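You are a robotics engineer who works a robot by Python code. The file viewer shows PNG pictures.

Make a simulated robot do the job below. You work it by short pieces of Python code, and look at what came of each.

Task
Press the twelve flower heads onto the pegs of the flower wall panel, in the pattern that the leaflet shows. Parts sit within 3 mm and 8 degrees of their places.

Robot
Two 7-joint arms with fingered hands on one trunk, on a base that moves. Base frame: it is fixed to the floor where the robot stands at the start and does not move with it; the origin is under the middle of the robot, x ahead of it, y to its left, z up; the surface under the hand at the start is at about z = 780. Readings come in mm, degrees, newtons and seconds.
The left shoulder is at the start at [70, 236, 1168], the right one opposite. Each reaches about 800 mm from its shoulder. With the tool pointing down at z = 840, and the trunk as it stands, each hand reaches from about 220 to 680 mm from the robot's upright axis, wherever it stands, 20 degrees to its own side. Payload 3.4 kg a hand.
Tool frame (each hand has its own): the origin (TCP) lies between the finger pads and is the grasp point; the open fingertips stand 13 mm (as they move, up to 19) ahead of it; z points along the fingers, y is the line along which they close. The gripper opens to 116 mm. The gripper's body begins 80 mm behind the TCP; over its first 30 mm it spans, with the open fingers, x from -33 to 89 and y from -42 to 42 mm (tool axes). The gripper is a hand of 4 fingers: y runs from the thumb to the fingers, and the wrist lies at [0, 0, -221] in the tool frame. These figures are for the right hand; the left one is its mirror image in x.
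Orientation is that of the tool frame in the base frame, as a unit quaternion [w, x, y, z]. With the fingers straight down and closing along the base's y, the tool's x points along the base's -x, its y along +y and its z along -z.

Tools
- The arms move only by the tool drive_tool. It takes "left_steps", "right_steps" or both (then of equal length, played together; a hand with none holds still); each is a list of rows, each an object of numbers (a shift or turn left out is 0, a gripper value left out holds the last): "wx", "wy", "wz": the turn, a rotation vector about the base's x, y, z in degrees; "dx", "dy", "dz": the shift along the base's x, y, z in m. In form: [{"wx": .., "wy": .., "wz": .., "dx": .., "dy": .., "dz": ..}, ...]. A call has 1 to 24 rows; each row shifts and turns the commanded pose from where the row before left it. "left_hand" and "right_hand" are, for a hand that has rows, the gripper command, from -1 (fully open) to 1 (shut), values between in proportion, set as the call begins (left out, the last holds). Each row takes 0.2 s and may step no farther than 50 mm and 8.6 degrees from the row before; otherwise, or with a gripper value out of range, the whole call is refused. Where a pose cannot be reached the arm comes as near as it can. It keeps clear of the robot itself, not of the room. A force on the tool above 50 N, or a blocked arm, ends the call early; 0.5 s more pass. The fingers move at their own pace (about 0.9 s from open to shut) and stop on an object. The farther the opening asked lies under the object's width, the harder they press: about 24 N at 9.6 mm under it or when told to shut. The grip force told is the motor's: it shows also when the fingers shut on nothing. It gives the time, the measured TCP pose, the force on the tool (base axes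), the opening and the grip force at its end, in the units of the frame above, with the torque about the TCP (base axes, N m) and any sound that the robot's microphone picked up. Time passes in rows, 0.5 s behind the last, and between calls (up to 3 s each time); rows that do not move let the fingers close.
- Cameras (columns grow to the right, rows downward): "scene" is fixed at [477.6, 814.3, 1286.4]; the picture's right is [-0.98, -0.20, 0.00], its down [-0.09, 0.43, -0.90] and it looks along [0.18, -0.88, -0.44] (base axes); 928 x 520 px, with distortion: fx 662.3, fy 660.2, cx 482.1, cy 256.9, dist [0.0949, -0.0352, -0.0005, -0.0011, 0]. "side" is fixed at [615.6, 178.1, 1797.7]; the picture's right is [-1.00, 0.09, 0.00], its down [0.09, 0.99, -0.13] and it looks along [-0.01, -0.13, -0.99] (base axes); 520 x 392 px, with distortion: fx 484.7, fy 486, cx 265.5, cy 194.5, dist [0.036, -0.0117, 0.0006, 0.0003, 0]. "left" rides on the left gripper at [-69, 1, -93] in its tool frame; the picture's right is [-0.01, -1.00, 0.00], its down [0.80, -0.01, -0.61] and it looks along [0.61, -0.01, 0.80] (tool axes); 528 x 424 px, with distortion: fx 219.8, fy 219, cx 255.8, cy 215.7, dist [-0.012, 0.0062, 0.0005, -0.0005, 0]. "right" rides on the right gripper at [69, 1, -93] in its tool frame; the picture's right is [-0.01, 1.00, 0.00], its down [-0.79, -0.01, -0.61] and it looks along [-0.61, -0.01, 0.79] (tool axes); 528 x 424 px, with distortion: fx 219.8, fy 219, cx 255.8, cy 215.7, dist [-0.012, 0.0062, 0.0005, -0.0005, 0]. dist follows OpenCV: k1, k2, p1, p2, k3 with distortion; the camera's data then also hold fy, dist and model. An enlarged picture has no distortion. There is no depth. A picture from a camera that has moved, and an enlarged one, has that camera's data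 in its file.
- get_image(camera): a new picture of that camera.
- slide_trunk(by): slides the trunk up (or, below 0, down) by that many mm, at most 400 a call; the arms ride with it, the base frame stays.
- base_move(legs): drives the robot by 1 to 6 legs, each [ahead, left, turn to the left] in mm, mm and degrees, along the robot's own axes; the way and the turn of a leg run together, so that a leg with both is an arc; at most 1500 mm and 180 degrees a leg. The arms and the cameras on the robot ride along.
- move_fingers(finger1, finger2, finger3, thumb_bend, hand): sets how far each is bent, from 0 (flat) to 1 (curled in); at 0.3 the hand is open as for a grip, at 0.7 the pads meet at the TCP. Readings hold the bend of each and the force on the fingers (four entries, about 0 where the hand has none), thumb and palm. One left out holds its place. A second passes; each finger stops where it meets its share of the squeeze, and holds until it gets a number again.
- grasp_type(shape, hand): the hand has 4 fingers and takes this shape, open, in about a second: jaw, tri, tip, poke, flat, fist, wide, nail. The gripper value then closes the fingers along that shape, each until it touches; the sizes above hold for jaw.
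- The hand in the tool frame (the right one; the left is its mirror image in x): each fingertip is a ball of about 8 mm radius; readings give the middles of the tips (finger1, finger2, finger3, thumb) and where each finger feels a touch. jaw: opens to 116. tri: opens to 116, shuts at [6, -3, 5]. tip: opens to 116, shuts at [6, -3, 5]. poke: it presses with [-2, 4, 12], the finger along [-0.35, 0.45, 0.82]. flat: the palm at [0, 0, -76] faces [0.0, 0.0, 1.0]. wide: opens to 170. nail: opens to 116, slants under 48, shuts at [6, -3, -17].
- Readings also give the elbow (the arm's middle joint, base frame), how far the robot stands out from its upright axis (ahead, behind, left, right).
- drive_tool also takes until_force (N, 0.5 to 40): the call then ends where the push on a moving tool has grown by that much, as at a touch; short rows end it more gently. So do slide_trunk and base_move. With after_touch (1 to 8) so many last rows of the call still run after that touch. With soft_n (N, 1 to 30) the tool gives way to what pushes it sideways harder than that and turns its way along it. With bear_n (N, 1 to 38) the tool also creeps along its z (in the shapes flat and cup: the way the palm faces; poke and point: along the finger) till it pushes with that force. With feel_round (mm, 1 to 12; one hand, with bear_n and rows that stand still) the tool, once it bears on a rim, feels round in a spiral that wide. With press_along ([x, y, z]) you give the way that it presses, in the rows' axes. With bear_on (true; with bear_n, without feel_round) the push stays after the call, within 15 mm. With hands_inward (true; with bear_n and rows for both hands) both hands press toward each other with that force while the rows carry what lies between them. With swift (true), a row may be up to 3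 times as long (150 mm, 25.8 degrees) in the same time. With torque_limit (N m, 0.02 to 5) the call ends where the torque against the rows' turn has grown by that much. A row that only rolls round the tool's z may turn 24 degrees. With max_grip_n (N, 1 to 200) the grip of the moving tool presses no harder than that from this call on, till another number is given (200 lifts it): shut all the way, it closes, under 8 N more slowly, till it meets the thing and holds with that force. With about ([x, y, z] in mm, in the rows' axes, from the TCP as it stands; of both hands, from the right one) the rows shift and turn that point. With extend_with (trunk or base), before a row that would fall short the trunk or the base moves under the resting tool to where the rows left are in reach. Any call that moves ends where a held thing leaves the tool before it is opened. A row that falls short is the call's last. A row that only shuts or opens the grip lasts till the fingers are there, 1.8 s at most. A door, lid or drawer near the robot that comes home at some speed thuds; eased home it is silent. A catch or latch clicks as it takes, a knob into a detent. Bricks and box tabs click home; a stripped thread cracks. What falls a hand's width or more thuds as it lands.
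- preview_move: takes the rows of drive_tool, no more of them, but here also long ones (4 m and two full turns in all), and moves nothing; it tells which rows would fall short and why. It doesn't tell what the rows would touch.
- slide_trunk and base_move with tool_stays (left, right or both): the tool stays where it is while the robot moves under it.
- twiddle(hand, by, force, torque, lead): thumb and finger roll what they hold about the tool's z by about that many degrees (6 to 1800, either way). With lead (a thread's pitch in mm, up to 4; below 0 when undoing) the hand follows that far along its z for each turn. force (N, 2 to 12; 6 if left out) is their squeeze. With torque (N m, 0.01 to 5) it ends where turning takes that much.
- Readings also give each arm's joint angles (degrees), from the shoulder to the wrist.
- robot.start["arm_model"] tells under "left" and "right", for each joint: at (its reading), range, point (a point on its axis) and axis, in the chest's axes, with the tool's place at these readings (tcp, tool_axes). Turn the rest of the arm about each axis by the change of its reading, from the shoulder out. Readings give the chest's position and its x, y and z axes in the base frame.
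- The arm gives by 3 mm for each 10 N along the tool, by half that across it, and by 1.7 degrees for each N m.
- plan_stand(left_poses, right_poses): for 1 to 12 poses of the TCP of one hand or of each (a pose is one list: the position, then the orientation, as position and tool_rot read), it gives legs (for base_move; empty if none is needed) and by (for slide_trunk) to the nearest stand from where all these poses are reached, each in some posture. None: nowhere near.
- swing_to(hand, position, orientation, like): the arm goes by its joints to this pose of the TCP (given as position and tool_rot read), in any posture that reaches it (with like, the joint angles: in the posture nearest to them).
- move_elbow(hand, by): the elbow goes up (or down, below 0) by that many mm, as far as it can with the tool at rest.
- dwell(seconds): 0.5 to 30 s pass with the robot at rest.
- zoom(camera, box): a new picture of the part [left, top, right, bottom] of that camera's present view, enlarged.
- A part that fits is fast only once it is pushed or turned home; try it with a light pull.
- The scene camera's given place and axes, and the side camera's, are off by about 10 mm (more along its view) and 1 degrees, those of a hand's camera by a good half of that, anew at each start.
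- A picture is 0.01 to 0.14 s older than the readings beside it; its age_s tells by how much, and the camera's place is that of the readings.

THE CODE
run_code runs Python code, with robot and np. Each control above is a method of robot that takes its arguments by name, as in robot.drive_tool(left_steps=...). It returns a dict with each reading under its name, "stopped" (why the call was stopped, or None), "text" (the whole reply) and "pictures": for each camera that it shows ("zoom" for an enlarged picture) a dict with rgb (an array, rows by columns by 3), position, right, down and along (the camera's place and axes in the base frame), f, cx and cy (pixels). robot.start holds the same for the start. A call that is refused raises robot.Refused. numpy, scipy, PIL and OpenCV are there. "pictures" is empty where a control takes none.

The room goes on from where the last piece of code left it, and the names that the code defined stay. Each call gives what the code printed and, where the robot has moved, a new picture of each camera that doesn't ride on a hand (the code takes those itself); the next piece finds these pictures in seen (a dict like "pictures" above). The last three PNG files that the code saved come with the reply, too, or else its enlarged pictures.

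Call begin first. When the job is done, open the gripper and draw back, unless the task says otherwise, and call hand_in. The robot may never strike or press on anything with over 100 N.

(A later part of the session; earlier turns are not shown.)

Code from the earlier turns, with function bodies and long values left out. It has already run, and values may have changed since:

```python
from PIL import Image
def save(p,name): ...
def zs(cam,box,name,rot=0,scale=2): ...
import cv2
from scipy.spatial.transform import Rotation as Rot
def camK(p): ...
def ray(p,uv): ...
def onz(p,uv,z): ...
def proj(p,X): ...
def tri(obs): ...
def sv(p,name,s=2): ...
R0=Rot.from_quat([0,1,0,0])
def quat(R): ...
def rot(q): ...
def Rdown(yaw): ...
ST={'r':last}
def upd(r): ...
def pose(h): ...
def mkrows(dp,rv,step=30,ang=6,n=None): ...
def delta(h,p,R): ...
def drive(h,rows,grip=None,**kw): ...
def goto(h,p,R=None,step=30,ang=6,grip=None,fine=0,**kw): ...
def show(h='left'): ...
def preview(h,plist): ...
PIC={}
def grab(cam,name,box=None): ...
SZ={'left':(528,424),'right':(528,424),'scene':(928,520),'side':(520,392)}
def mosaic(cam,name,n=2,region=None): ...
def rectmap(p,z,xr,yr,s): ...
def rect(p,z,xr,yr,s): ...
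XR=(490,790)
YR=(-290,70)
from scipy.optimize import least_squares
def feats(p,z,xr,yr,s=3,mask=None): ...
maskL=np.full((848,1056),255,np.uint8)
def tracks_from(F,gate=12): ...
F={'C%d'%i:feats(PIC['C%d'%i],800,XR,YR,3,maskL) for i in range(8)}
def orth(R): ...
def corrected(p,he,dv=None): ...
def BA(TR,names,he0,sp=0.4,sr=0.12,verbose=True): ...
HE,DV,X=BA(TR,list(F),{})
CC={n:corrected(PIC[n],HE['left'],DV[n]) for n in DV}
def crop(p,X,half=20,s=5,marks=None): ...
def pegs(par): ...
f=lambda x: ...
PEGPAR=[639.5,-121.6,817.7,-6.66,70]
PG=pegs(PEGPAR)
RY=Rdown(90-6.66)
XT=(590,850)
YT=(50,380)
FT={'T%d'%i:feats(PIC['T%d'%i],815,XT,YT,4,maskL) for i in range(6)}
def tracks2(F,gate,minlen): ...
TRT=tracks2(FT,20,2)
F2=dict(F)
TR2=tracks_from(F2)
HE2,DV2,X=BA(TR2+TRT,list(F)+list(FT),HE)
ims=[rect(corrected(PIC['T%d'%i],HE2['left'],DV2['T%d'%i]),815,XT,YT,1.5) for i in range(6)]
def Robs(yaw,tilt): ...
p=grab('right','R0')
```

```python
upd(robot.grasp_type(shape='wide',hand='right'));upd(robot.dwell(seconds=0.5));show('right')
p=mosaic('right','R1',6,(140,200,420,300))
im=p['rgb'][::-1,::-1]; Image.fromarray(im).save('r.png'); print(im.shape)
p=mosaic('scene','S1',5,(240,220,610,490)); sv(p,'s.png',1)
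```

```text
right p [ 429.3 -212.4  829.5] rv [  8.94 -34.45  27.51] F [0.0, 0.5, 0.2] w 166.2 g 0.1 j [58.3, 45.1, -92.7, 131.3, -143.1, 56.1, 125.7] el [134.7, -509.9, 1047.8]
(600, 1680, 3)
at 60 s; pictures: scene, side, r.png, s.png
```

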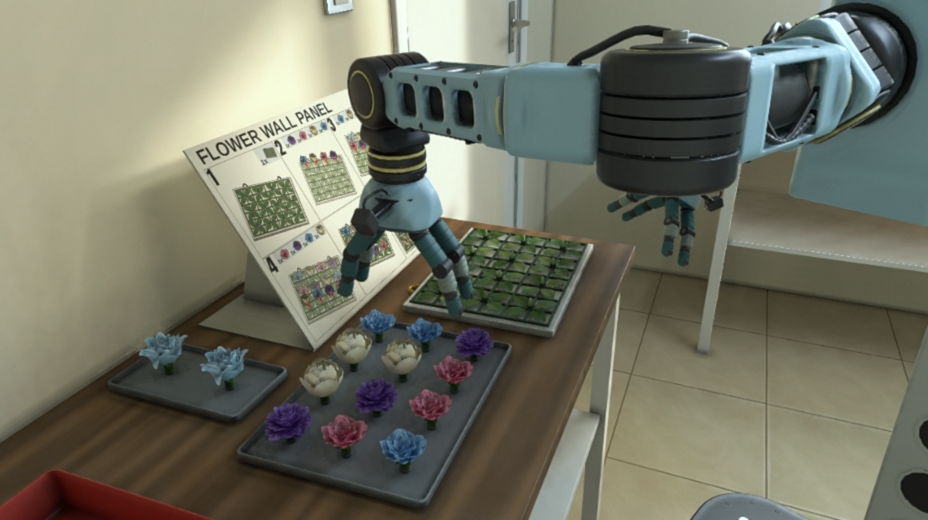

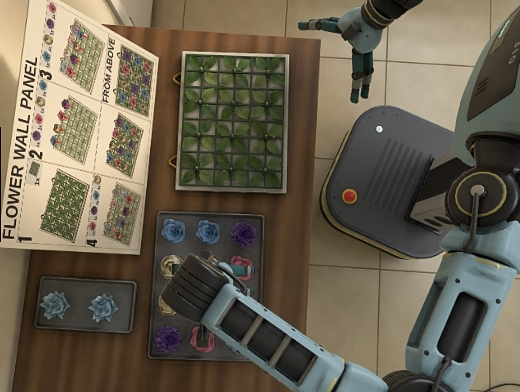

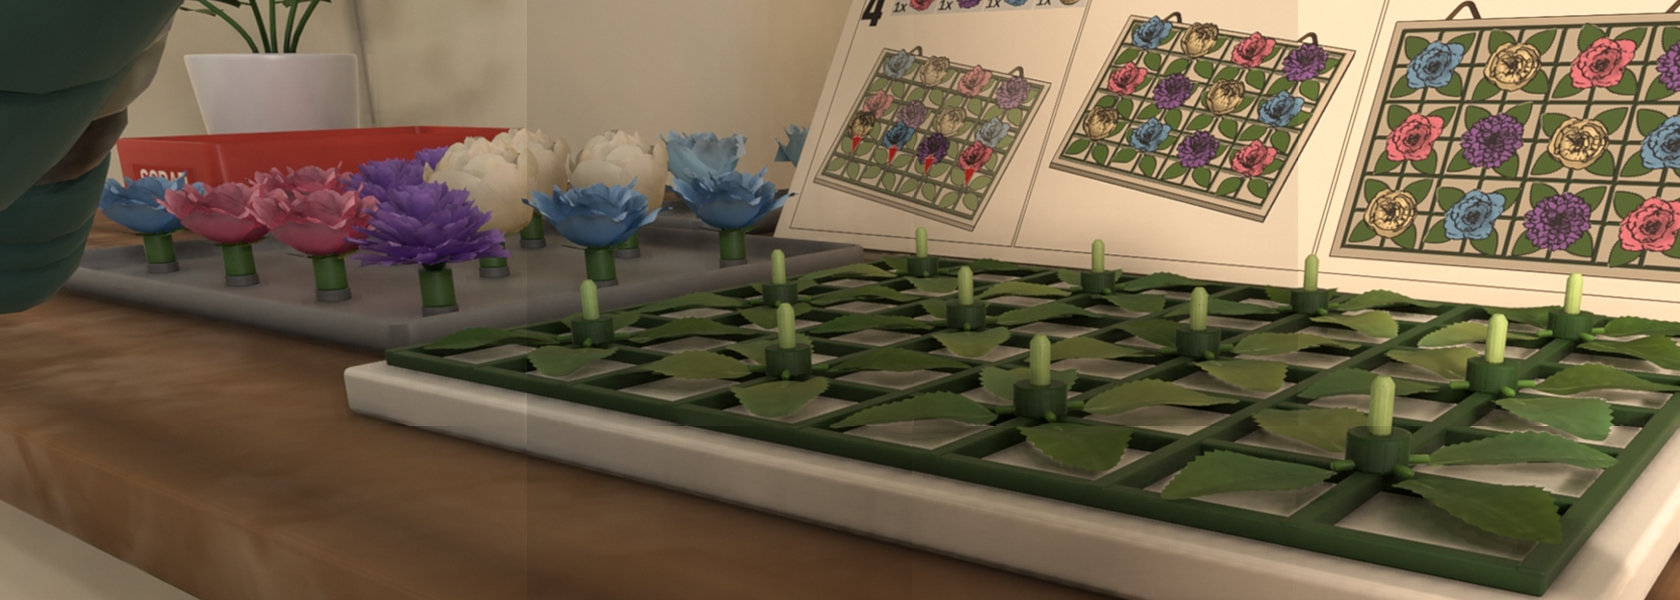

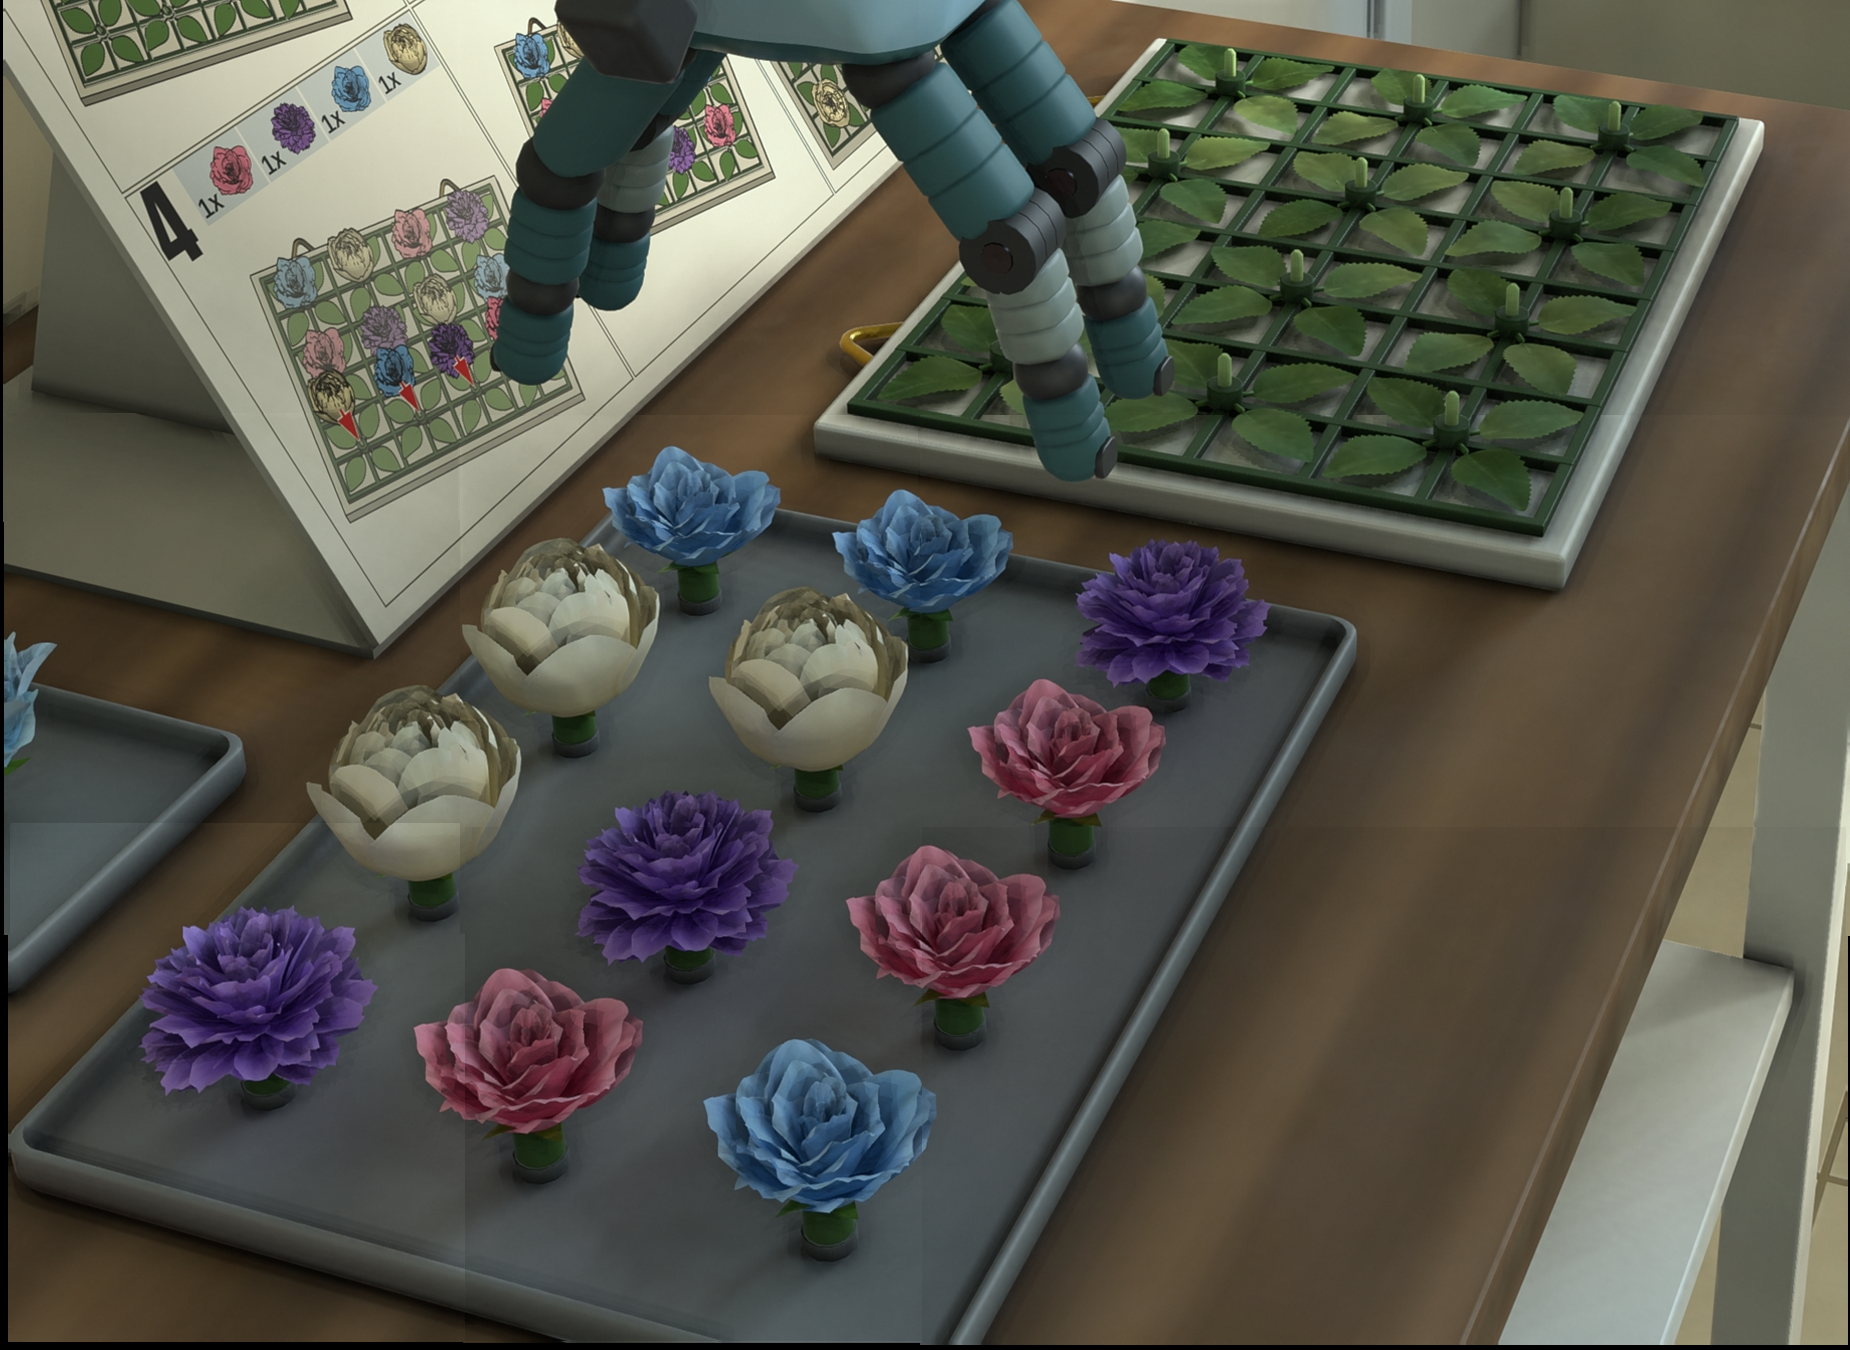

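```python
fl=lambda u,v:(1679-u,599-v)
Rpeg={(2,0):(588,288),(2,1):(786,312),(2,2):(1040,345),(2,3):(1383,386),(1,0):(778,257),(1,1):(965,273),(1,2):(1199,295),(1,3):(1498,323),(0,0):(921,233),(0,1):(1098,245),(0,2):(1311,261),(0,3):(1576,281)}
Rtr={(2,0):(162,262),(2,1):(241,274),(2,2):(333,289),(2,3):(440,306),(0,3):(733,259),(1,2):(494,265),(0,1):(532,239)}
Speg={(0,3):(1230,54),(1,3):(1419,80),(2,3):(1613,108),(0,2):(1163,135),(1,2):(1360,164),(2,2):(1566,194),(1,1):(1297,257),(2,1):(1512,290),(1,0):(1225,360),(2,0):(1452,398)}
Str={(2,0):(831,1236),(1,0):(540,1159),(0,0):(268,1085),(2,1):(960,1026),(1,1):(689,960),(0,1):(434,898),(2,2):(1072,847),(1,2):(818,790),(0,2):(576,737),(2,3):(1168,692),(1,3):(929,643),(0,3):(700,596)}
def f(x):
    cr=corrected(PIC['R1'],x[:6]);cs=corrected(PIC['S1'],x[6:12]);T=pegs(x[12:17])
    r=[proj(cr,PG[k])[0]-fl(*u) for k,u in Rpeg.items()]+[(proj(cr,T[k])[0]-fl(*u))*0.6 for k,u in Rtr.items()]
    r+=[proj(cs,PG[k])[0]-u for k,u in Speg.items()]+[(proj(cs,T[k])[0]-u)*0.6 for k,u in Str.items()]
    return np.concatenate(r+[x[:6]/[1,1,1,6,6,6],x[6:12]/[1.5,1.5,1.5,15,15,15]])
s=least_squares(f,[0]*12+[720,210,790,-6.5,70]);print(s.x,np.abs(s.fun).max(),s.fun.std())
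HE['right']=s.x[:6];HE['scene']=s.x[6:12];TRPAR=list(s.x[12:17]);TG=pegs(TRPAR)
CT={n:corrected(PIC[n],HE2['left'],DV2[n]) for n in FT}
def ring(c,r,z=None,n=24):
    a=np.linspace(0,2*np.pi,n+1);return np.stack([c[0]+r*np.cos(a),c[1]+r*np.sin(a),np.full(n+1,c[2] if z is None else z)],1)
def cropl(p,X,half,s,lines,gam=0.75):
    uv=proj(p,X)[0]
    M=np.array([[s,0,half*s-s*uv[0]],[0,s,half*s-s*uv[1]]])
    im=cv2.warpAffine(np.asarray(p['rgb']).astype(np.uint8),M,(int(2*half*s),int(2*half*s)),flags=cv2.INTER_CUBIC)
    im=np.clip(255*(im/255.)**gam*1.15,0,255).astype(np.uint8)
    for L in lines:
        w=((proj(p,L)-uv)*s+half*s)*16
        cv2.polylines(im,[np.clip(w,-1e6,1e6).round().astype(np.int32)],False,(255,255,0),1,cv2.LINE_AA,4)
    return im
rows=[]
for sel in [[('T3',(2,0)),('T3',(1,0)),('T3',(0,1)),('T2',(2,1)),('T1',(0,3)),('T4',(0,3))]]:
    rows.append(np.hstack([cropl(CT[n],TG[k],25,4,[ring(TG[k],5.5)],0.5) for n,k in sel]))
sel=[('T1',(2,0)),('T1',(1,0)),('T1',(0,0)),('T0',(1,2)),('T5',(0,1)),('T4',(2,1))]
rows.append(np.hstack([cropl(CT[n],TG[k]+[0,0,28],100,1,[ring(TG[k]+[0,0,28],25),np.array([TG[k]+[0,0,20],TG[k]+[0,0,40]])]) for n,k in sel]))
Image.fromarray(np.vstack(rows)).save('m.png')
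```

```text
[ -0.71  -0.92   0.07  -1.36   5.56  -4.49   0.66   0.99   0.17   6.48 -14.65 -16.81 719.27 213.6  795.09  -7.16  69.24] 1.1205814871881712 0.5260108079401774
at 60 s; pictures: m.png
```

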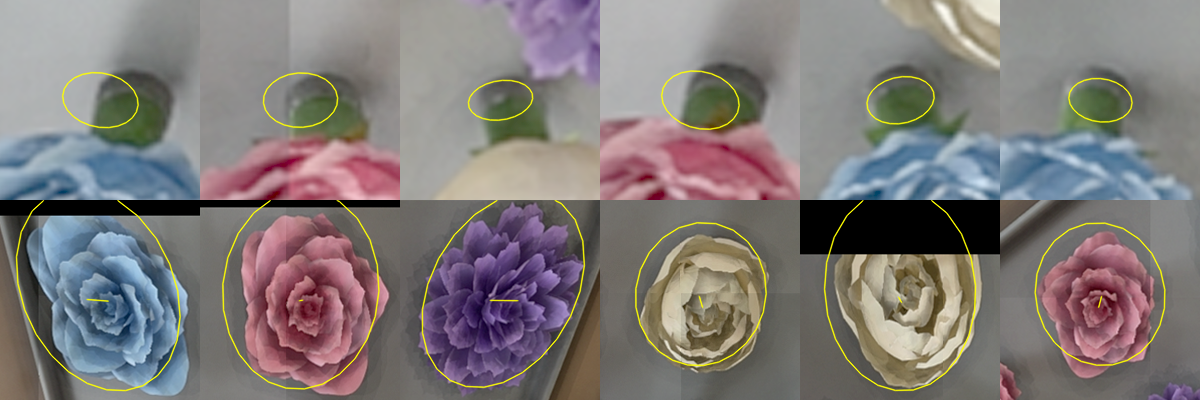

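```python
Lobs=[(n,k,proj(CT[n],TG[k])[0]+d) for n,k,d in [('T3',(2,0),(8.7,0)),('T3',(1,0),(6.7,0.3)),('T3',(0,1),(3.3,1.5)),('T2',(2,1),(6,-1)),('T1',(0,3),(1,-0.5)),('T4',(0,3),(-1.5,0.7))]]
def f2(x):
    T=pegs(x[12:17])
    return np.concatenate([f(x)]+[(proj(CT[n],T[k])[0]-u)*[1.5,0.7] for n,k,u in Lobs])
s=least_squares(f2,s.x);print(s.x,np.abs(s.fun).max(),s.fun.std(),s.fun[-12:])
HE['right']=s.x[:6];HE['scene']=s.x[6:12];TRPAR=list(s.x[12:17]);TG=pegs(TRPAR)
rows=[]
for sel in [[('T3',(2,0)),('T3',(1,0)),('T3',(0,1)),('T2',(2,1)),('T1',(0,3)),('T4',(0,3))]]:
    rows.append(np.hstack([cropl(CT[n],TG[k],25,4,[ring(TG[k],6)],0.5) for n,k in sel]))
for sel in [[('T1',(2,0)),('T1',(1,0)),('T1',(0,0)),('T0',(1,2)),('T5',(1,1)),('T4',(2,1))],[('T0',(2,2)),('T0',(2,3)),('T0',(1,3)),('T0',(0,3)),('T5',(0,2)),('T2',(0,0))]]:
    rows.append(np.hstack([cropl(CT[n],TG[k]+[0,0,25],100,1,[ring(TG[k]+[0,0,25],23),np.array([TG[k]+[0,0,15],TG[k]+[0,0,35]])]) for n,k in sel]))
Image.fromarray(np.vstack(rows)).save('m.png')
cr=corrected(PIC['R1'],HE['right'])
ims=[cropl(cr,TG[k]+[0,0,20],100,2,[ring(TG[k],6),ring(TG[k]+[0,0,15],23),ring(TG[k]+[0,0,25],23),ring(TG[k]+[0,0,35],23)])[::-1,::-1] for k in [(2,3),(1,3),(1,2)]]
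Image.fromarray(np.hstack(ims)).save('m2.png')
```

```text
[ -0.73  -0.66   0.05   0.03   5.66  -4.2    0.72   0.73   0.02   1.61 -15.86 -17.8  721.54 212.7  794.67  -7.72  69.22] 4.144368446525419 1.0409994997741059 [-4.14 -0.26 -1.66  0.11  0.07 -0.52 -1.63  0.4   0.76  0.99  2.04  0.43]
at 60 s; pictures: m.png, m2.png
```

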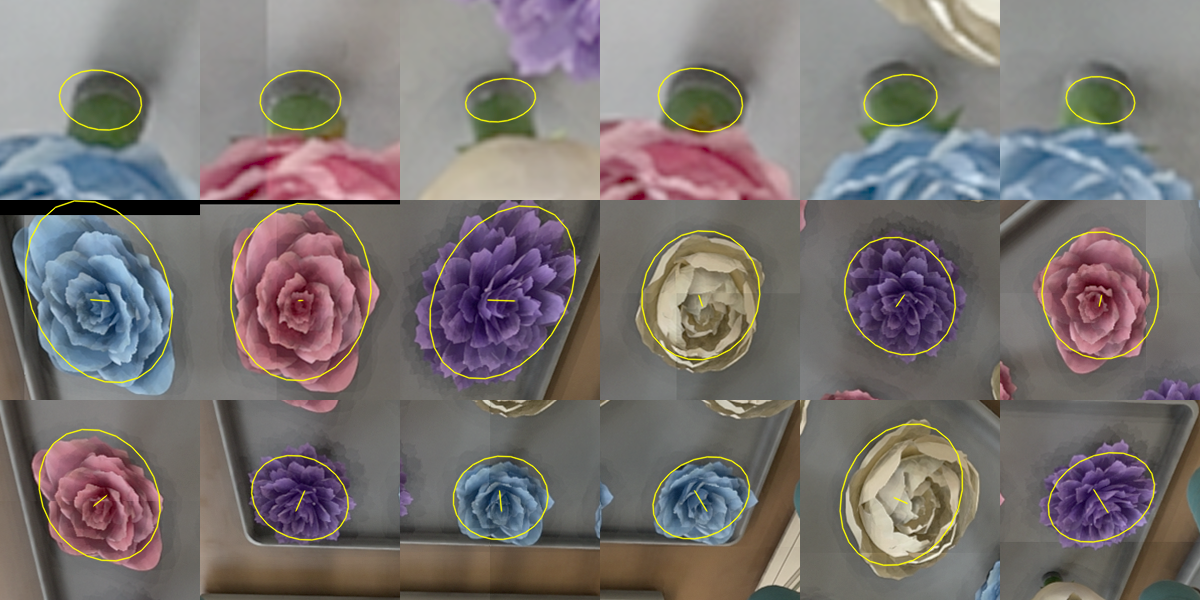

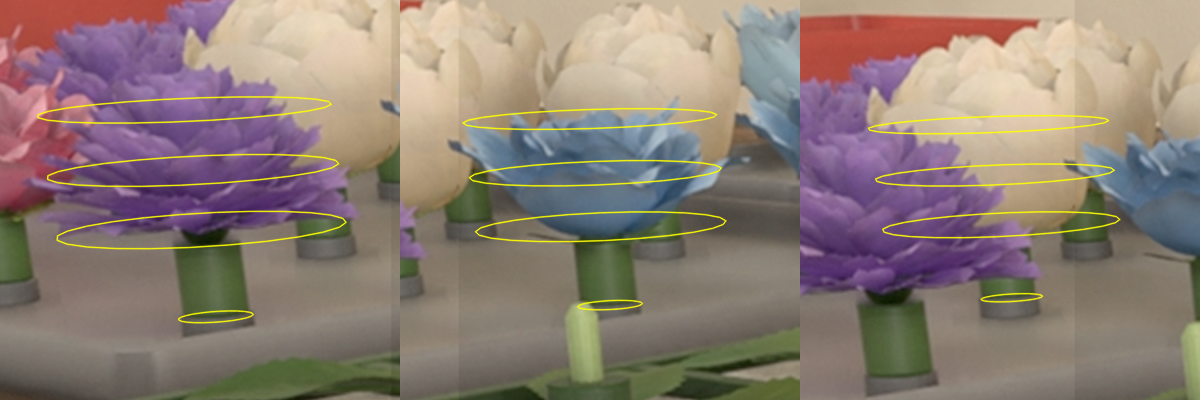

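```python
def tilt(ax,a): return Rot.from_euler(ax,a,degrees=True)
views=[((650,-80,920),tilt('x',28)*RY),((640,-30,900),tilt('x',-20)*RY),((600,-70,920),tilt('y',-25)*RY),((660,-70,920),tilt('y',15)*RY),((700,180,920),tilt('x',28)*RY),((690,260,920),tilt('y',-20)*RY)]
print(preview('left',views))
```

```text
every row is in reach
left fingertips at the last pose, as now bent (base frame): [[633.0, 288.0, 894.0], [629.0, 250.0, 892.0], [752.0, 235.0, 937.0], [756.0, 273.0, 939.0]]
at 60 s; pictures: scene, side
```

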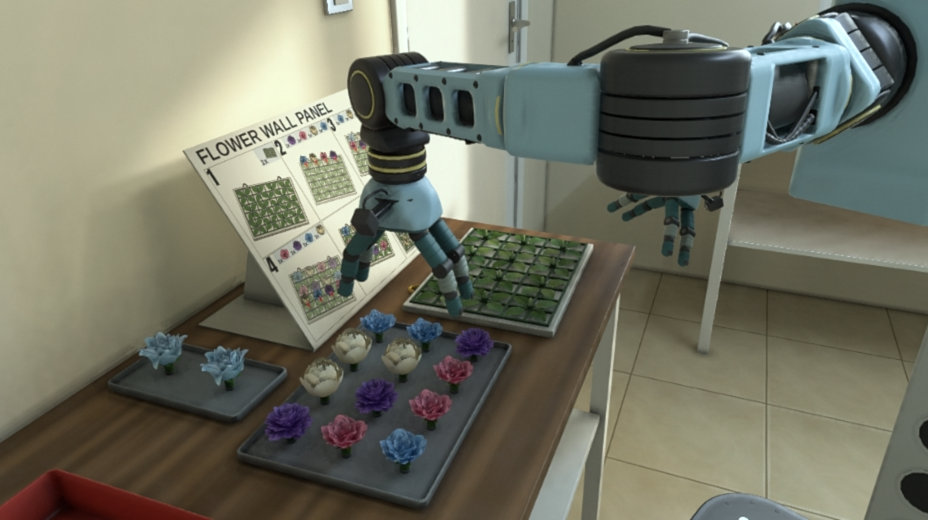

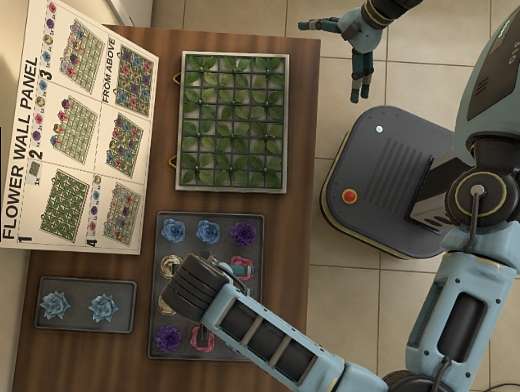

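```python
got=[]
for i,(pp,RR) in enumerate(views):
    if 'every row is in reach' not in preview('left',[(pp,RR)]): print('skip',i); continue
    r=goto('left',pp,RR); 
    if r['stopped']: break
    upd(robot.dwell(seconds=0.5)); show()
    p=mosaic('left','D%d'%(i),2); got.append('D%d'%i)
goto('left',(650,125,920),RY);show()
print(got)
```

```text
left p [651.  -79.9 922.8] rv [ 22.76 -19.98  81.81] F [0.8, -0.3, -0.4] w 115.8 g 0.0 j [82.3, 31.8, -87.2, 83.0, -100.7, 115.3, 74.3] el [575.9, 113.1, 1136.3]
left p [639.2 -29.8 898.3] rv [-15.99  14.35  82.45] F [-0.2, 0.7, 1.3] w 115.8 g 0.0 j [67.6, 77.8, -76.6, 117.3, -90.9, 66.2, 61.3] el [503.3, 317.2, 1140.8]
left p [599.9 -70.6 918.7] rv [-18.55 -20.7   82.04] F [-0.2, 0.4, 0.1] w 115.8 g 0.0 j [73.7, 56.0, -83.7, 131.8, -126.4, 97.2, 97.4] el [557.6, 229.8, 1122.1]
left p [660.4 -69.6 920. ] rv [10.92 12.42 82.45] F [0.8, -0.5, -0.1] w 115.8 g 0.1 j [74.3, 48.8, -74.0, 86.2, -86.6, 99.3, 60.7] el [564.7, 197.5, 1123.9]
left p [697.9 180.4 922.4] rv [ 23.01 -20.36  81.67] F [0.5, 0.5, 0.1] w 115.8 g 0.2 j [73.6, 77.2, -80.4, 104.2, -110.6, 108.3, 49.1] el [510.6, 316.7, 1150.7]
left p [692.2 260.8 919.1] rv [-14.48 -16.37  82.5 ] F [0.5, -0.2, 0.5] w 115.8 g 0.2 j [79.0, 116.6, -90.0, 120.4, -103.5, 62.7, 31.9] el [352.7, 404.7, 1187.8]
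left p [650.6 124.8 920. ] rv [ 0.   -0.13 83.11] F [-0.1, 0.0, 0.0] w 115.8 g 0.0 j [76.6, 92.0, -81.9, 118.4, -92.4, 85.1, 50.0] el [456.2, 360.8, 1169.9]
['D0', 'D1', 'D2', 'D3', 'D4', 'D5']
at 77 s; pictures: scene, side, 308_zoom.png, 309_zoom.png, 310_zoom.png
```

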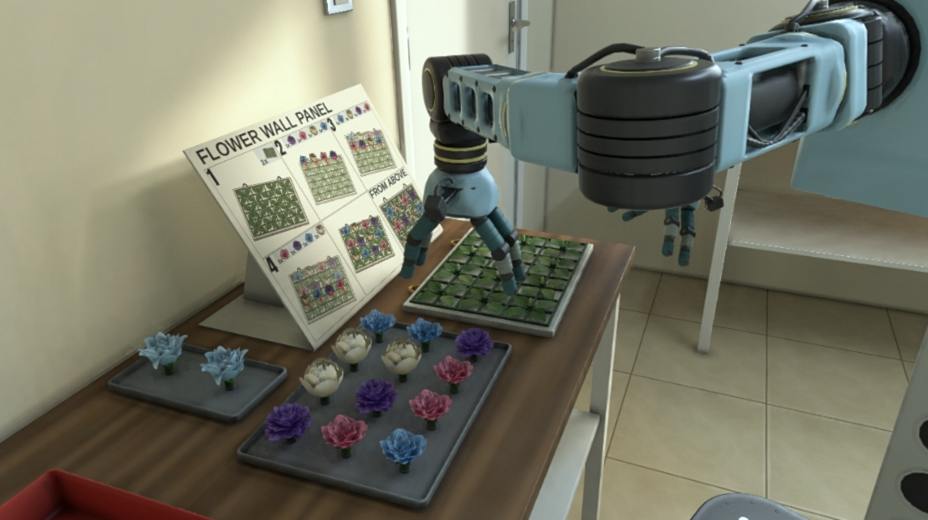

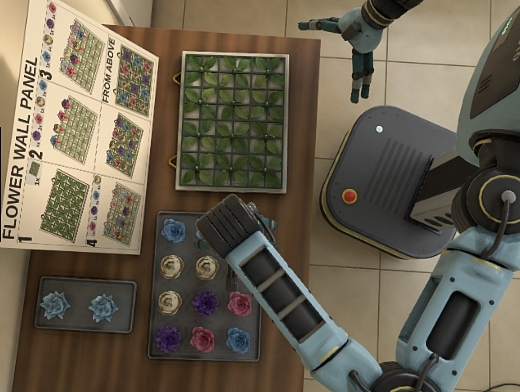

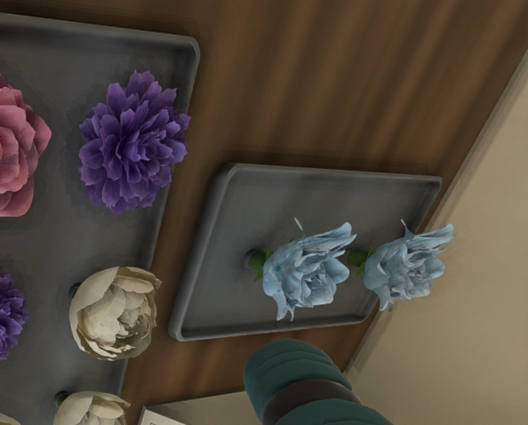

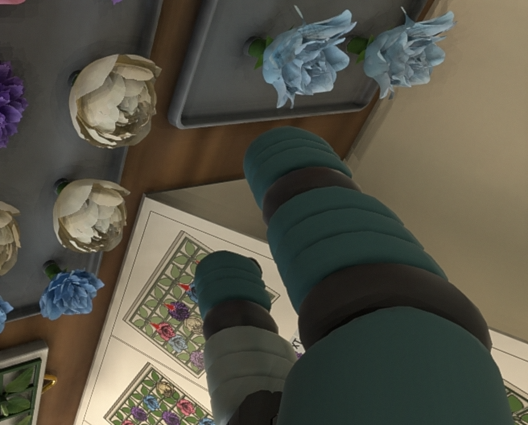

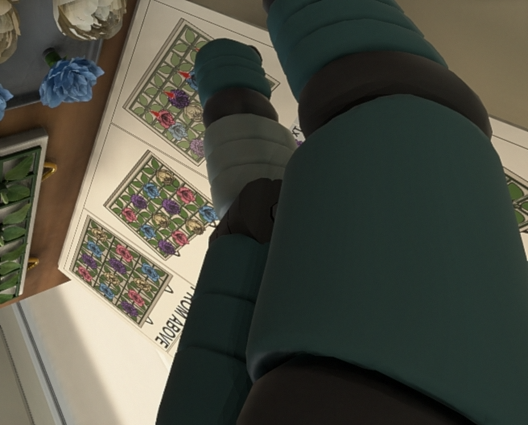

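```python
def BA2(TR,names,he0,sp=0.5,sr=0.08):
    ni={n:i for i,n in enumerate(names)}
    oi=np.array([ni[a] for t in TR for a,_ in t]);pi=np.array([k for k,t in enumerate(TR) for _ in t]);uv=np.array([u for t in TR for _,u in t],float)
    fs=np.array([[PIC[n]['f'],PIC[n]['cx'],PIC[n]['cy']] for n in names])[oi]
    W=np.ones(len(uv))
    def core(x):
        fsc=1+x[6]/100
        dirs=np.concatenate([(uv-fs[:,1:])/(fs[:,:1]*fsc),np.ones((len(uv),1))],1)
        dv=x[7:].reshape(-1,6)
        Q=[corrected(PIC[n],x[:6],dv[i]) for i,n in enumerate(names)]
        Rs=np.array([[q['right'],q['down'],q['along']] for q in Q])[oi];cs=np.array([q['position'] for q in Q])[oi]
        v=np.einsum('nji,nj->ni',Rs,dirs);v/=np.linalg.norm(v,axis=1)[:,None]
        w=W.copy()
        for it in range(2):
            M=(np.eye(3)[None]-v[:,:,None]*v[:,None,:])*w[:,None,None]
            Mc=np.einsum('nij,nj->ni',M,cs)
            A=np.stack([np.bincount(pi,M[:,a,b]) for a in range(3) for b in range(3)],1).reshape(-1,3,3);b=np.stack([np.bincount(pi,Mc[:,a]) for a in range(3)],1)
            X=np.linalg.solve(A+1e-12*np.eye(3),b[...,None])[...,0]
            w=W*(200/np.linalg.norm(X[pi]-cs,axis=1))**2
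        Y=np.einsum('nij,nj->ni',Rs,X[pi]-cs)
        e=Y[:,:2]/Y[:,2:]*fs[:,:1]*fsc+fs[:,1:]-uv
        return e,X,dv
    def res(x):
        e,X,dv=core(x)
        return np.concatenate([(e*np.sqrt(W)[:,None]).ravel()/0.8,(dv/np.array([sr]*3+[sp]*3)).ravel(),x[:7]/np.array([1,1,1,8,8,8.,0.3])])
    x=np.concatenate([he0,[0],np.zeros(6*len(names))])
    for sc in (4,2,1,0.7,0.7,0.7):
        e=core(x)[0];W[:]=1/(1+(np.linalg.norm(e,axis=1)/sc)**2)**2+1e-4
        for it in range(2):
            r0=res(x);J=np.stack([(res(x+1e-4*np.eye(len(x))[k])-r0)/1e-4 for k in range(len(x))],1)
            x=x-np.linalg.solve(J.T@J,J.T@r0)
    e,X,dv=core(x)
    print('median px',np.median(np.linalg.norm(e,axis=1)),x[:7],'sd',np.sqrt(np.diag(np.linalg.inv(J.T@J)))[:7])
    for n,d in zip(names,dv): print(n,d,int(((oi==ni[n])&(W>0.3)).sum()))
    return x[:6],{n:dv[i] for i,n in enumerate(names)},X,x[6]
def cfeats(n,z,xr,yr,s): return feats(corrected(PIC[n],HE['left']),z,xr,yr,s,maskL)
FP={n:cfeats(n,803,XR,YR,3) for n in list(F)+['T0','T1','T5','D0','D1','D2','D3']}
TRP=tracks_from(FP,6)
FT2={n:cfeats(n,820,XT,YT,4) for n in list(FT)+['D4','D5','C7','D0']}
TRT=tracks2(FT2,20,2)
FT3={n:cfeats(n,790,(480,1050),(0,450),2) for n in list(FT)+['D4','D5']}
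TRT+=tracks2(FT3,20,2)
print(len(TRP),len(TRT))
names=list(F)+list(FT)+got
he,DV3,X,fsc=BA2(TRP+TRT,names,HE['left'])
print(np.percentile(X[:len(TRP),2],[5,25,50,75,95]))
```

```text
2967 1806
median px 0.20935553078091565 [-0.01 -0.62  0.52 -2.76 -4.27  9.15  0.13] sd [0.03 0.04 0.04 0.22 0.37 0.5  0.05]
C0 [-0.13  0.01 -0.02  1.53 -0.27  0.21] 1343
C1 [ 0.03 -0.07 -0.06 -0.95 -0.49 -0.67] 1089
C2 [-0.04  0.02  0.03 -0.57 -0.49  0.02] 520
C3 [ 0.02 -0.08  0.11 -0.07  0.96  0.1 ] 942
C4 [ 0.07  0.   -0.07 -0.26  0.03  0.39] 901
C5 [-0.05  0.    0.06  0.15 -0.39  0.05] 636
C6 [ 0.01  0.04  0.04 -0.2   0.11 -0.45] 854
C7 [-0.03  0.02  0.    0.42 -0.12 -0.65] 906
T0 [-0.02 -0.02 -0.02 -0.18 -0.11  0.44] 741
T1 [-0.06 -0.01 -0.    0.03 -0.14  0.64] 607
T2 [ 0.01 -0.04  0.04  0.31 -0.23 -0.31] 201
T3 [-0.01 -0.02 -0.04 -0.28  0.05 -0.05] 121
T4 [-0.03 -0.    0.02  0.49 -0.31  0.35] 505
T5 [-0.03  0.07 -0.06 -0.36 -0.23  0.48] 182
D0 [ 0.02  0.04  0.    0.8  -0.33  0.23] 949
D1 [-0.04 -0.07 -0.    0.04  0.02  0.03] 692
D2 [ 0.11 -0.01  0.04 -0.07  0.87 -0.45] 711
D3 [ 0.06  0.08 -0.05 -0.53  0.3   0.38] 1048
D4 [ 0.03  0.04  0.03 -0.16  0.43 -0.4 ] 467
D5 [ 0.    0.03  0.07 -0.14  0.34 -0.36] 692
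[792.16 795.76 796.76 797.65 799.26]
at 77 s; pictures: none, as the robot has not moved
```

```python
HE['left']=he
def corr3(n):
    q=corrected(PIC[n],he,DV3[n]);q['f']=q['f']*(1+fsc/100);return q
CN={n:corr3(n) for n in names}
obs=[]
for n in CC:
    for k in PG:
        u=proj(CC[n],PG[k])[0]-[0.4,0.2]
        if 0<u[0]<1056 and 0<u[1]<600: obs.append((n,k,u))
s1=least_squares(lambda x:np.concatenate([proj(CN[n],pegs(x)[k])[0]-u for n,k,u in obs]),PEGPAR);print(s1.x,s1.fun.std())
PEGPAR=list(s1.x);PG=pegs(PEGPAR)
def grid2(par):
    x,y,z,a,px,py=par
    ca,sa=np.cos(np.radians(a)),np.sin(np.radians(a))
    return {(i,j):np.array([x+ca*(1-i)*px-sa*(1.5-j)*py,y+sa*(1-i)*px+ca*(1.5-j)*py,z]) for i in range(3) for j in range(4)}
def f3(x):
    cr=corrected(PIC['R1'],x[:6]);cs=corrected(PIC['S1'],x[6:12]);T=grid2(x[12:18])
    r=[proj(cr,PG[k])[0]-fl(*u) for k,u in Rpeg.items()]+[(proj(cr,T[k])[0]-fl(*u))*0.6 for k,u in Rtr.items()]
    r+=[proj(cs,PG[k])[0]-u for k,u in Speg.items()]+[(proj(cs,T[k])[0]-u)*0.6 for k,u in Str.items()]
    return np.concatenate(r+[x[:6]/[1,1,1,6,6,6],x[6:12]/[1.5,1.5,1.5,15,15,15]]+[(proj(CN[n],T[k])[0]-u)*[1.5,0.7] for n,k,u in Lobs])
s=least_squares(f3,[0]*12+[720,210,787,-7,70,70]);print(s.x,np.abs(s.fun).max(),s.fun.std(),s.fun[-12:])
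HE['right']=s.x[:6];HE['scene']=s.x[6:12];TRPAR=list(s.x[12:18]);TG=grid2(TRPAR)
rows=[]
for sel in [[('T1',(2,0)),('T1',(1,0)),('T1',(0,0)),('T0',(1,2)),('T5',(1,1)),('T4',(2,1))],[('D4',(2,2)),('D4',(2,3)),('D4',(1,3)),('D4',(0,3)),('D4',(0,2)),('D4',(1,1))]]:
    rows.append(np.hstack([cropl(CN[n],TG[k]+[0,0,25],66.7,1.5,[ring(TG[k]+[0,0,25],23),np.array([TG[k]+[0,0,15],TG[k]+[0,0,35]])]) for n,k in sel]))
Image.fromarray(np.vstack(rows)).save('m.png')
```

```text
[ 639.13 -121.97  809.64   -7.19   70.17] 0.18074984665022964
[ -0.71  -0.35  -0.1    1.94  -2.33  -3.08   0.61   0.5   -0.1   -2.16  -6.68 -11.54 721.9  212.1  787.01  -7.81  69.02  69.26] 1.7640251988023863 0.603817709667441 [-1.76 -0.64 -0.41 -0.18  0.07 -0.83  0.41 -0.32  0.36  0.62  1.53 -0.11]
at 77 s; pictures: m.png
```

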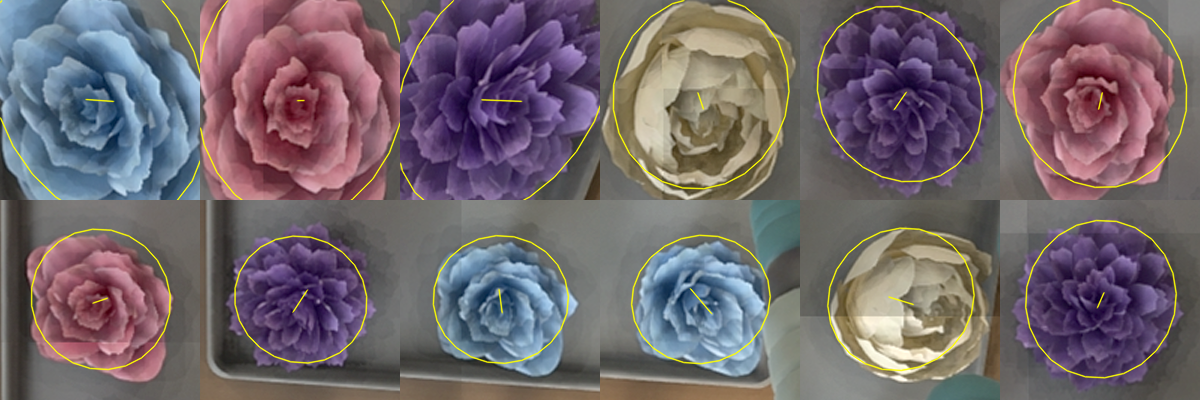

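```python
TRPAR[1]-=1.3;TG=grid2(TRPAR)
RT=Rdown(90+TRPAR[3]);RP=Rdown(90+PEGPAR[3])
def gval(w): return 1-w/58.
def still(n=1): return [dict(dx=0,dy=0,dz=0) for _ in range(n)]
def zoomat(cam,X,n=6,name='tmp'):
    W,H=SZ[cam]
    b=dict(robot.get_image(camera=cam)['pictures'][cam]);b['cam']=cam
    uv=proj(corrected(b,HE[cam]),X)[0]
    w,h=W/n,H/n
    l=min(max(uv[0]-w/2,0),W-w-1);t=min(max(uv[1]-h/2,0),H-h-1)
    p=grab(cam,name,[l,t,l+w,t+h]);return corrected(p,HE[cam])
def upright(p,X,halfw,halfh,s,lines=(),gam=0.8):
    # virtual camera at the same place, aimed at X, z up; s px per mm at X
    K,d,R,c=camK(p);a=np.array(X,float)-c;D=np.linalg.norm(a);a/=D
    rr=np.cross(a,[0,0,1.]);rr/=np.linalg.norm(rr);dn=np.cross(a,rr)
    q=dict(position=c,right=rr,down=dn,along=a,f=s*D,cx=halfw*s,cy=halfh*s)
    K2=camK(q)[0];Hm=K2@np.array([rr,dn,a])@R.T@np.linalg.inv(K)
    im=cv2.warpPerspective(np.asarray(p['rgb']).astype(np.uint8),Hm,(int(2*halfw*s),int(2*halfh*s)),flags=cv2.INTER_CUBIC)
    q['rgb']=im
    im=np.clip(255*(im/255.)**gam*1.1,0,255).astype(np.uint8)
    for L in lines:
        cv2.polylines(im,[np.clip(proj(q,L)*16,-1e6,1e6).round().astype(np.int32)],False,(255,255,0),1,cv2.LINE_AA,4)
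    q['view']=im
    return q
def look(X,name='m.png',hw=50,hh=40,s=5,nr=4,ns=5,lines=(),left=True):
    a=upright(zoomat('right',X,nr),X,hw,hh,s,lines);b=upright(zoomat('scene',X,ns),X,hw,hh,s,lines)
    ims=[a['view'],b['view']]
    if left:
        c=grab('left','ltmp',[132,80,396,292])['rgb'];h=ims[0].shape[0]
        ims.append(cv2.resize(np.asarray(c).astype(np.uint8),(int(c.shape[1]*h/c.shape[0]),h)))
    Image.fromarray(np.hstack(ims)).save(name);return a,b
k=(2,3);c=TG[k];print(c)
goto('left',(c[0],c[1],870),RT,grip=gval(53));goto('left',(c[0],c[1],850),RT,fine=2);show();print(ST['r']['left_fingertips'])
look(c+[0,0,45],hw=60,hh=60,s=4,nr=3,ns=3.5,lines=[np.array([c,c+[0,0,100]])]);
```

```text
[639.41 117.25 787.01]
left p [640.  116.9 850.4] rv [-0.25 -0.12 81.97] F [0.1, -0.1, 0.2] w 53.0 g 0.1 j [69.0, 89.5, -87.0, 117.9, -99.0, 73.9, 52.1] el [465.7, 354.9, 1159.9]
[[-18.6, 33.9, 5.2], [18.6, 35.1, 5.2], [19.1, -34.9, 4.9], [-18.7, -34.7, 5.6]]
at 81 s; pictures: scene, side, m.png
```

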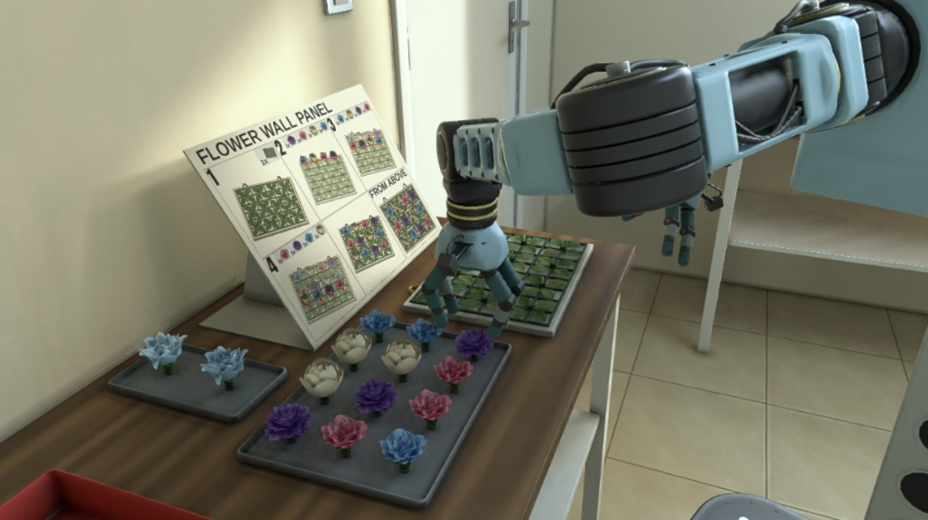

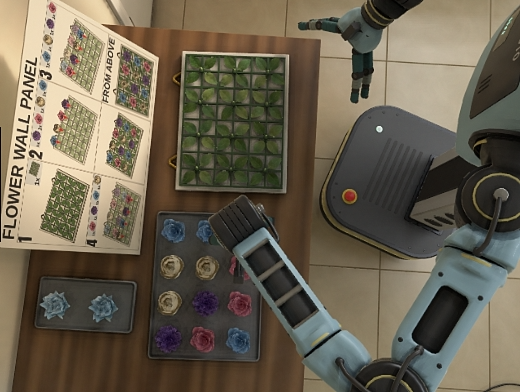

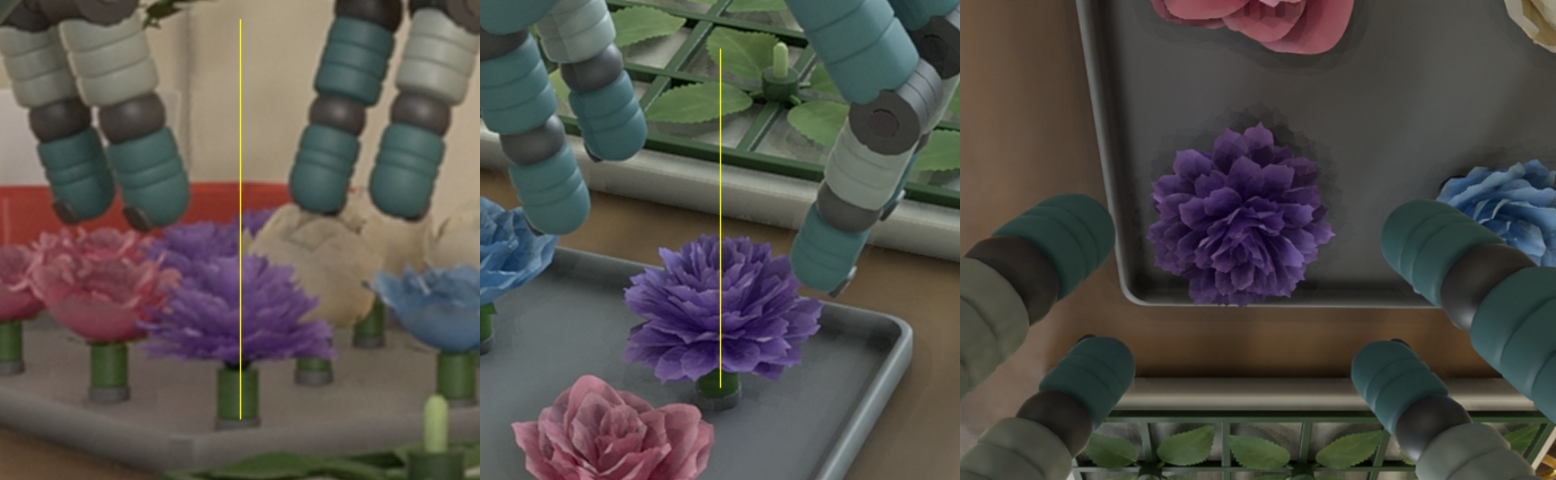

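```python
TRPAR[1]+=0.5;TG=grid2(TRPAR);c=TG[k]
def fing():
    r=ST['r'];print('tips',r['left_fingertips'],'ff',r['left_finger forces'],'w',r['left_width'],'g',r['left_grip_force'],'T',r['left_ft_torque'])
r=goto('left',(c[0],c[1],813),RT,step=5,until_force=3);show();fing()
look(c+[0,0,30],'m1.png',hw=55,hh=45,s=4.5,nr=4,ns=4)
if not r['stopped']:
    r=drive('left',still(6),grip=1,max_grip_n=4);show();fing();print(r['text'])
    look(c+[0,0,30],'m2.png',hw=55,hh=45,s=4.5,nr=4,ns=4)
```

```text
left p [639.7 117.8 813.8] rv [ 0.13 -0.13 82.54] F [-0.2, 0.4, -0.4] w 53.0 g 0.0 j [65.3, 86.9, -89.4, 114.8, -102.0, 68.9, 53.0] el [474.2, 347.9, 1153.0]
tips [[-18.6, 33.9, 5.2], [18.6, 35.1, 5.2], [19.1, -34.9, 4.9], [-18.7, -34.7, 5.6]] ff [0.0, 0.1, 0.0, 0.1, 0.1, 0.0] w 53.0 g 0.0 T [-0.01, 0.0, -0.02]
left p [639.8 117.8 813.7] rv [ 0.   -0.13 82.54] F [1.7, -0.2, 0.0] w 33.9 g 4.2 j [65.2, 86.9, -89.4, 114.8, -102.0, 68.9, 53.0] el [474.2, 347.9, 1153.0]
tips [[-19.0, 24.0, 4.7], [18.9, 24.3, 4.8], [19.2, -26.0, 5.1], [-18.7, -24.5, 3.7]] ff [2.5, 3.2, 3.4, 0.0, 2.9, 0.1] w 33.9 g 4.2 T [-0.02, -0.01, 0.04]
clock: 84.9
left_position: [639.8, 117.8, 813.7]
left_tool_rot: [0.001, -0.66, 0.752, 0.0]
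left_force: [1.7, -0.2, 0.0]
left_mean force: [0.21, 0.06, -0.09]
left_ft_torque: [-0.02, -0.01, 0.04]
left_width: 33.9
left_grip_force: 4.2
left_shape: jaw
left_bend: [0.59, 0.59, 0.58, 0.59]
left_finger forces: [2.5, 3.2, 3.4, 0.0, 2.9, 0.1]
left_fingertips: [[-19.0, 24.0, 4.7], [18.9, 24.3, 4.8], [19.2, -26.0, 5.1], [-18.7, -24.5, 3.7]]
left_touch: [[-14.3, 19.9, 1.3], [14.7, 20.3, 0.4], [16.0, -20.0, 4.7], [-14.6, -17.8, 4.9]]
left_joint angles: [65.2, 86.9, -89.4, 114.8, -102.0, 68.9, 53.0]
left_elbow: [474.2, 347.9, 1153.0]
right_position: [430.1, -211.2, 828.2]
right_tool_rot: [0.293, -0.234, 0.924, 0.076]
right_force: [-0.4, -0.1, 0.1]
right_mean force: [0.19, 0.09, 0.17]
right_ft_torque: [0.0, -0.04, 0.0]
right_width: 166.2
right_grip_force: 0.1
right_shape: wide
right_bend: [0.0, 0.0, 0.0, 0.06]
right_finger forces: [0.1, 0.0, 0.1, 0.0, 0.1, 0.0]
right_fingertips: [[19.0, 92.4, -12.2], [-18.8, 92.3, -11.2], [-18.9, -92.4, -11.9], [19.0, -93.2, -11.9]]
right_joint angles: [57.0, 44.8, -93.2, 130.1, -144.5, 55.1, 125.5]
right_elbow: [132.0, -514.0, 1052.9]
left joints allow a turn about the tool's z of: [220.0, -110.0]
trunk travel left (down, up): [-674.0, 266.0]
robot x, y, heading: [125.7, -30.6, -30.6]
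stands out: [450.0, 263.0, 571.0, 469.0]
chest position: [126.3, -35.0, 1169.0]
chest axes: [[0.8628, -0.5056, -0.002], [0.5056, 0.8628, -0.0009], [0.0022, -0.0002, 1.0]]
at 85 s; pictures: scene, side, m1.png, m2.png
```

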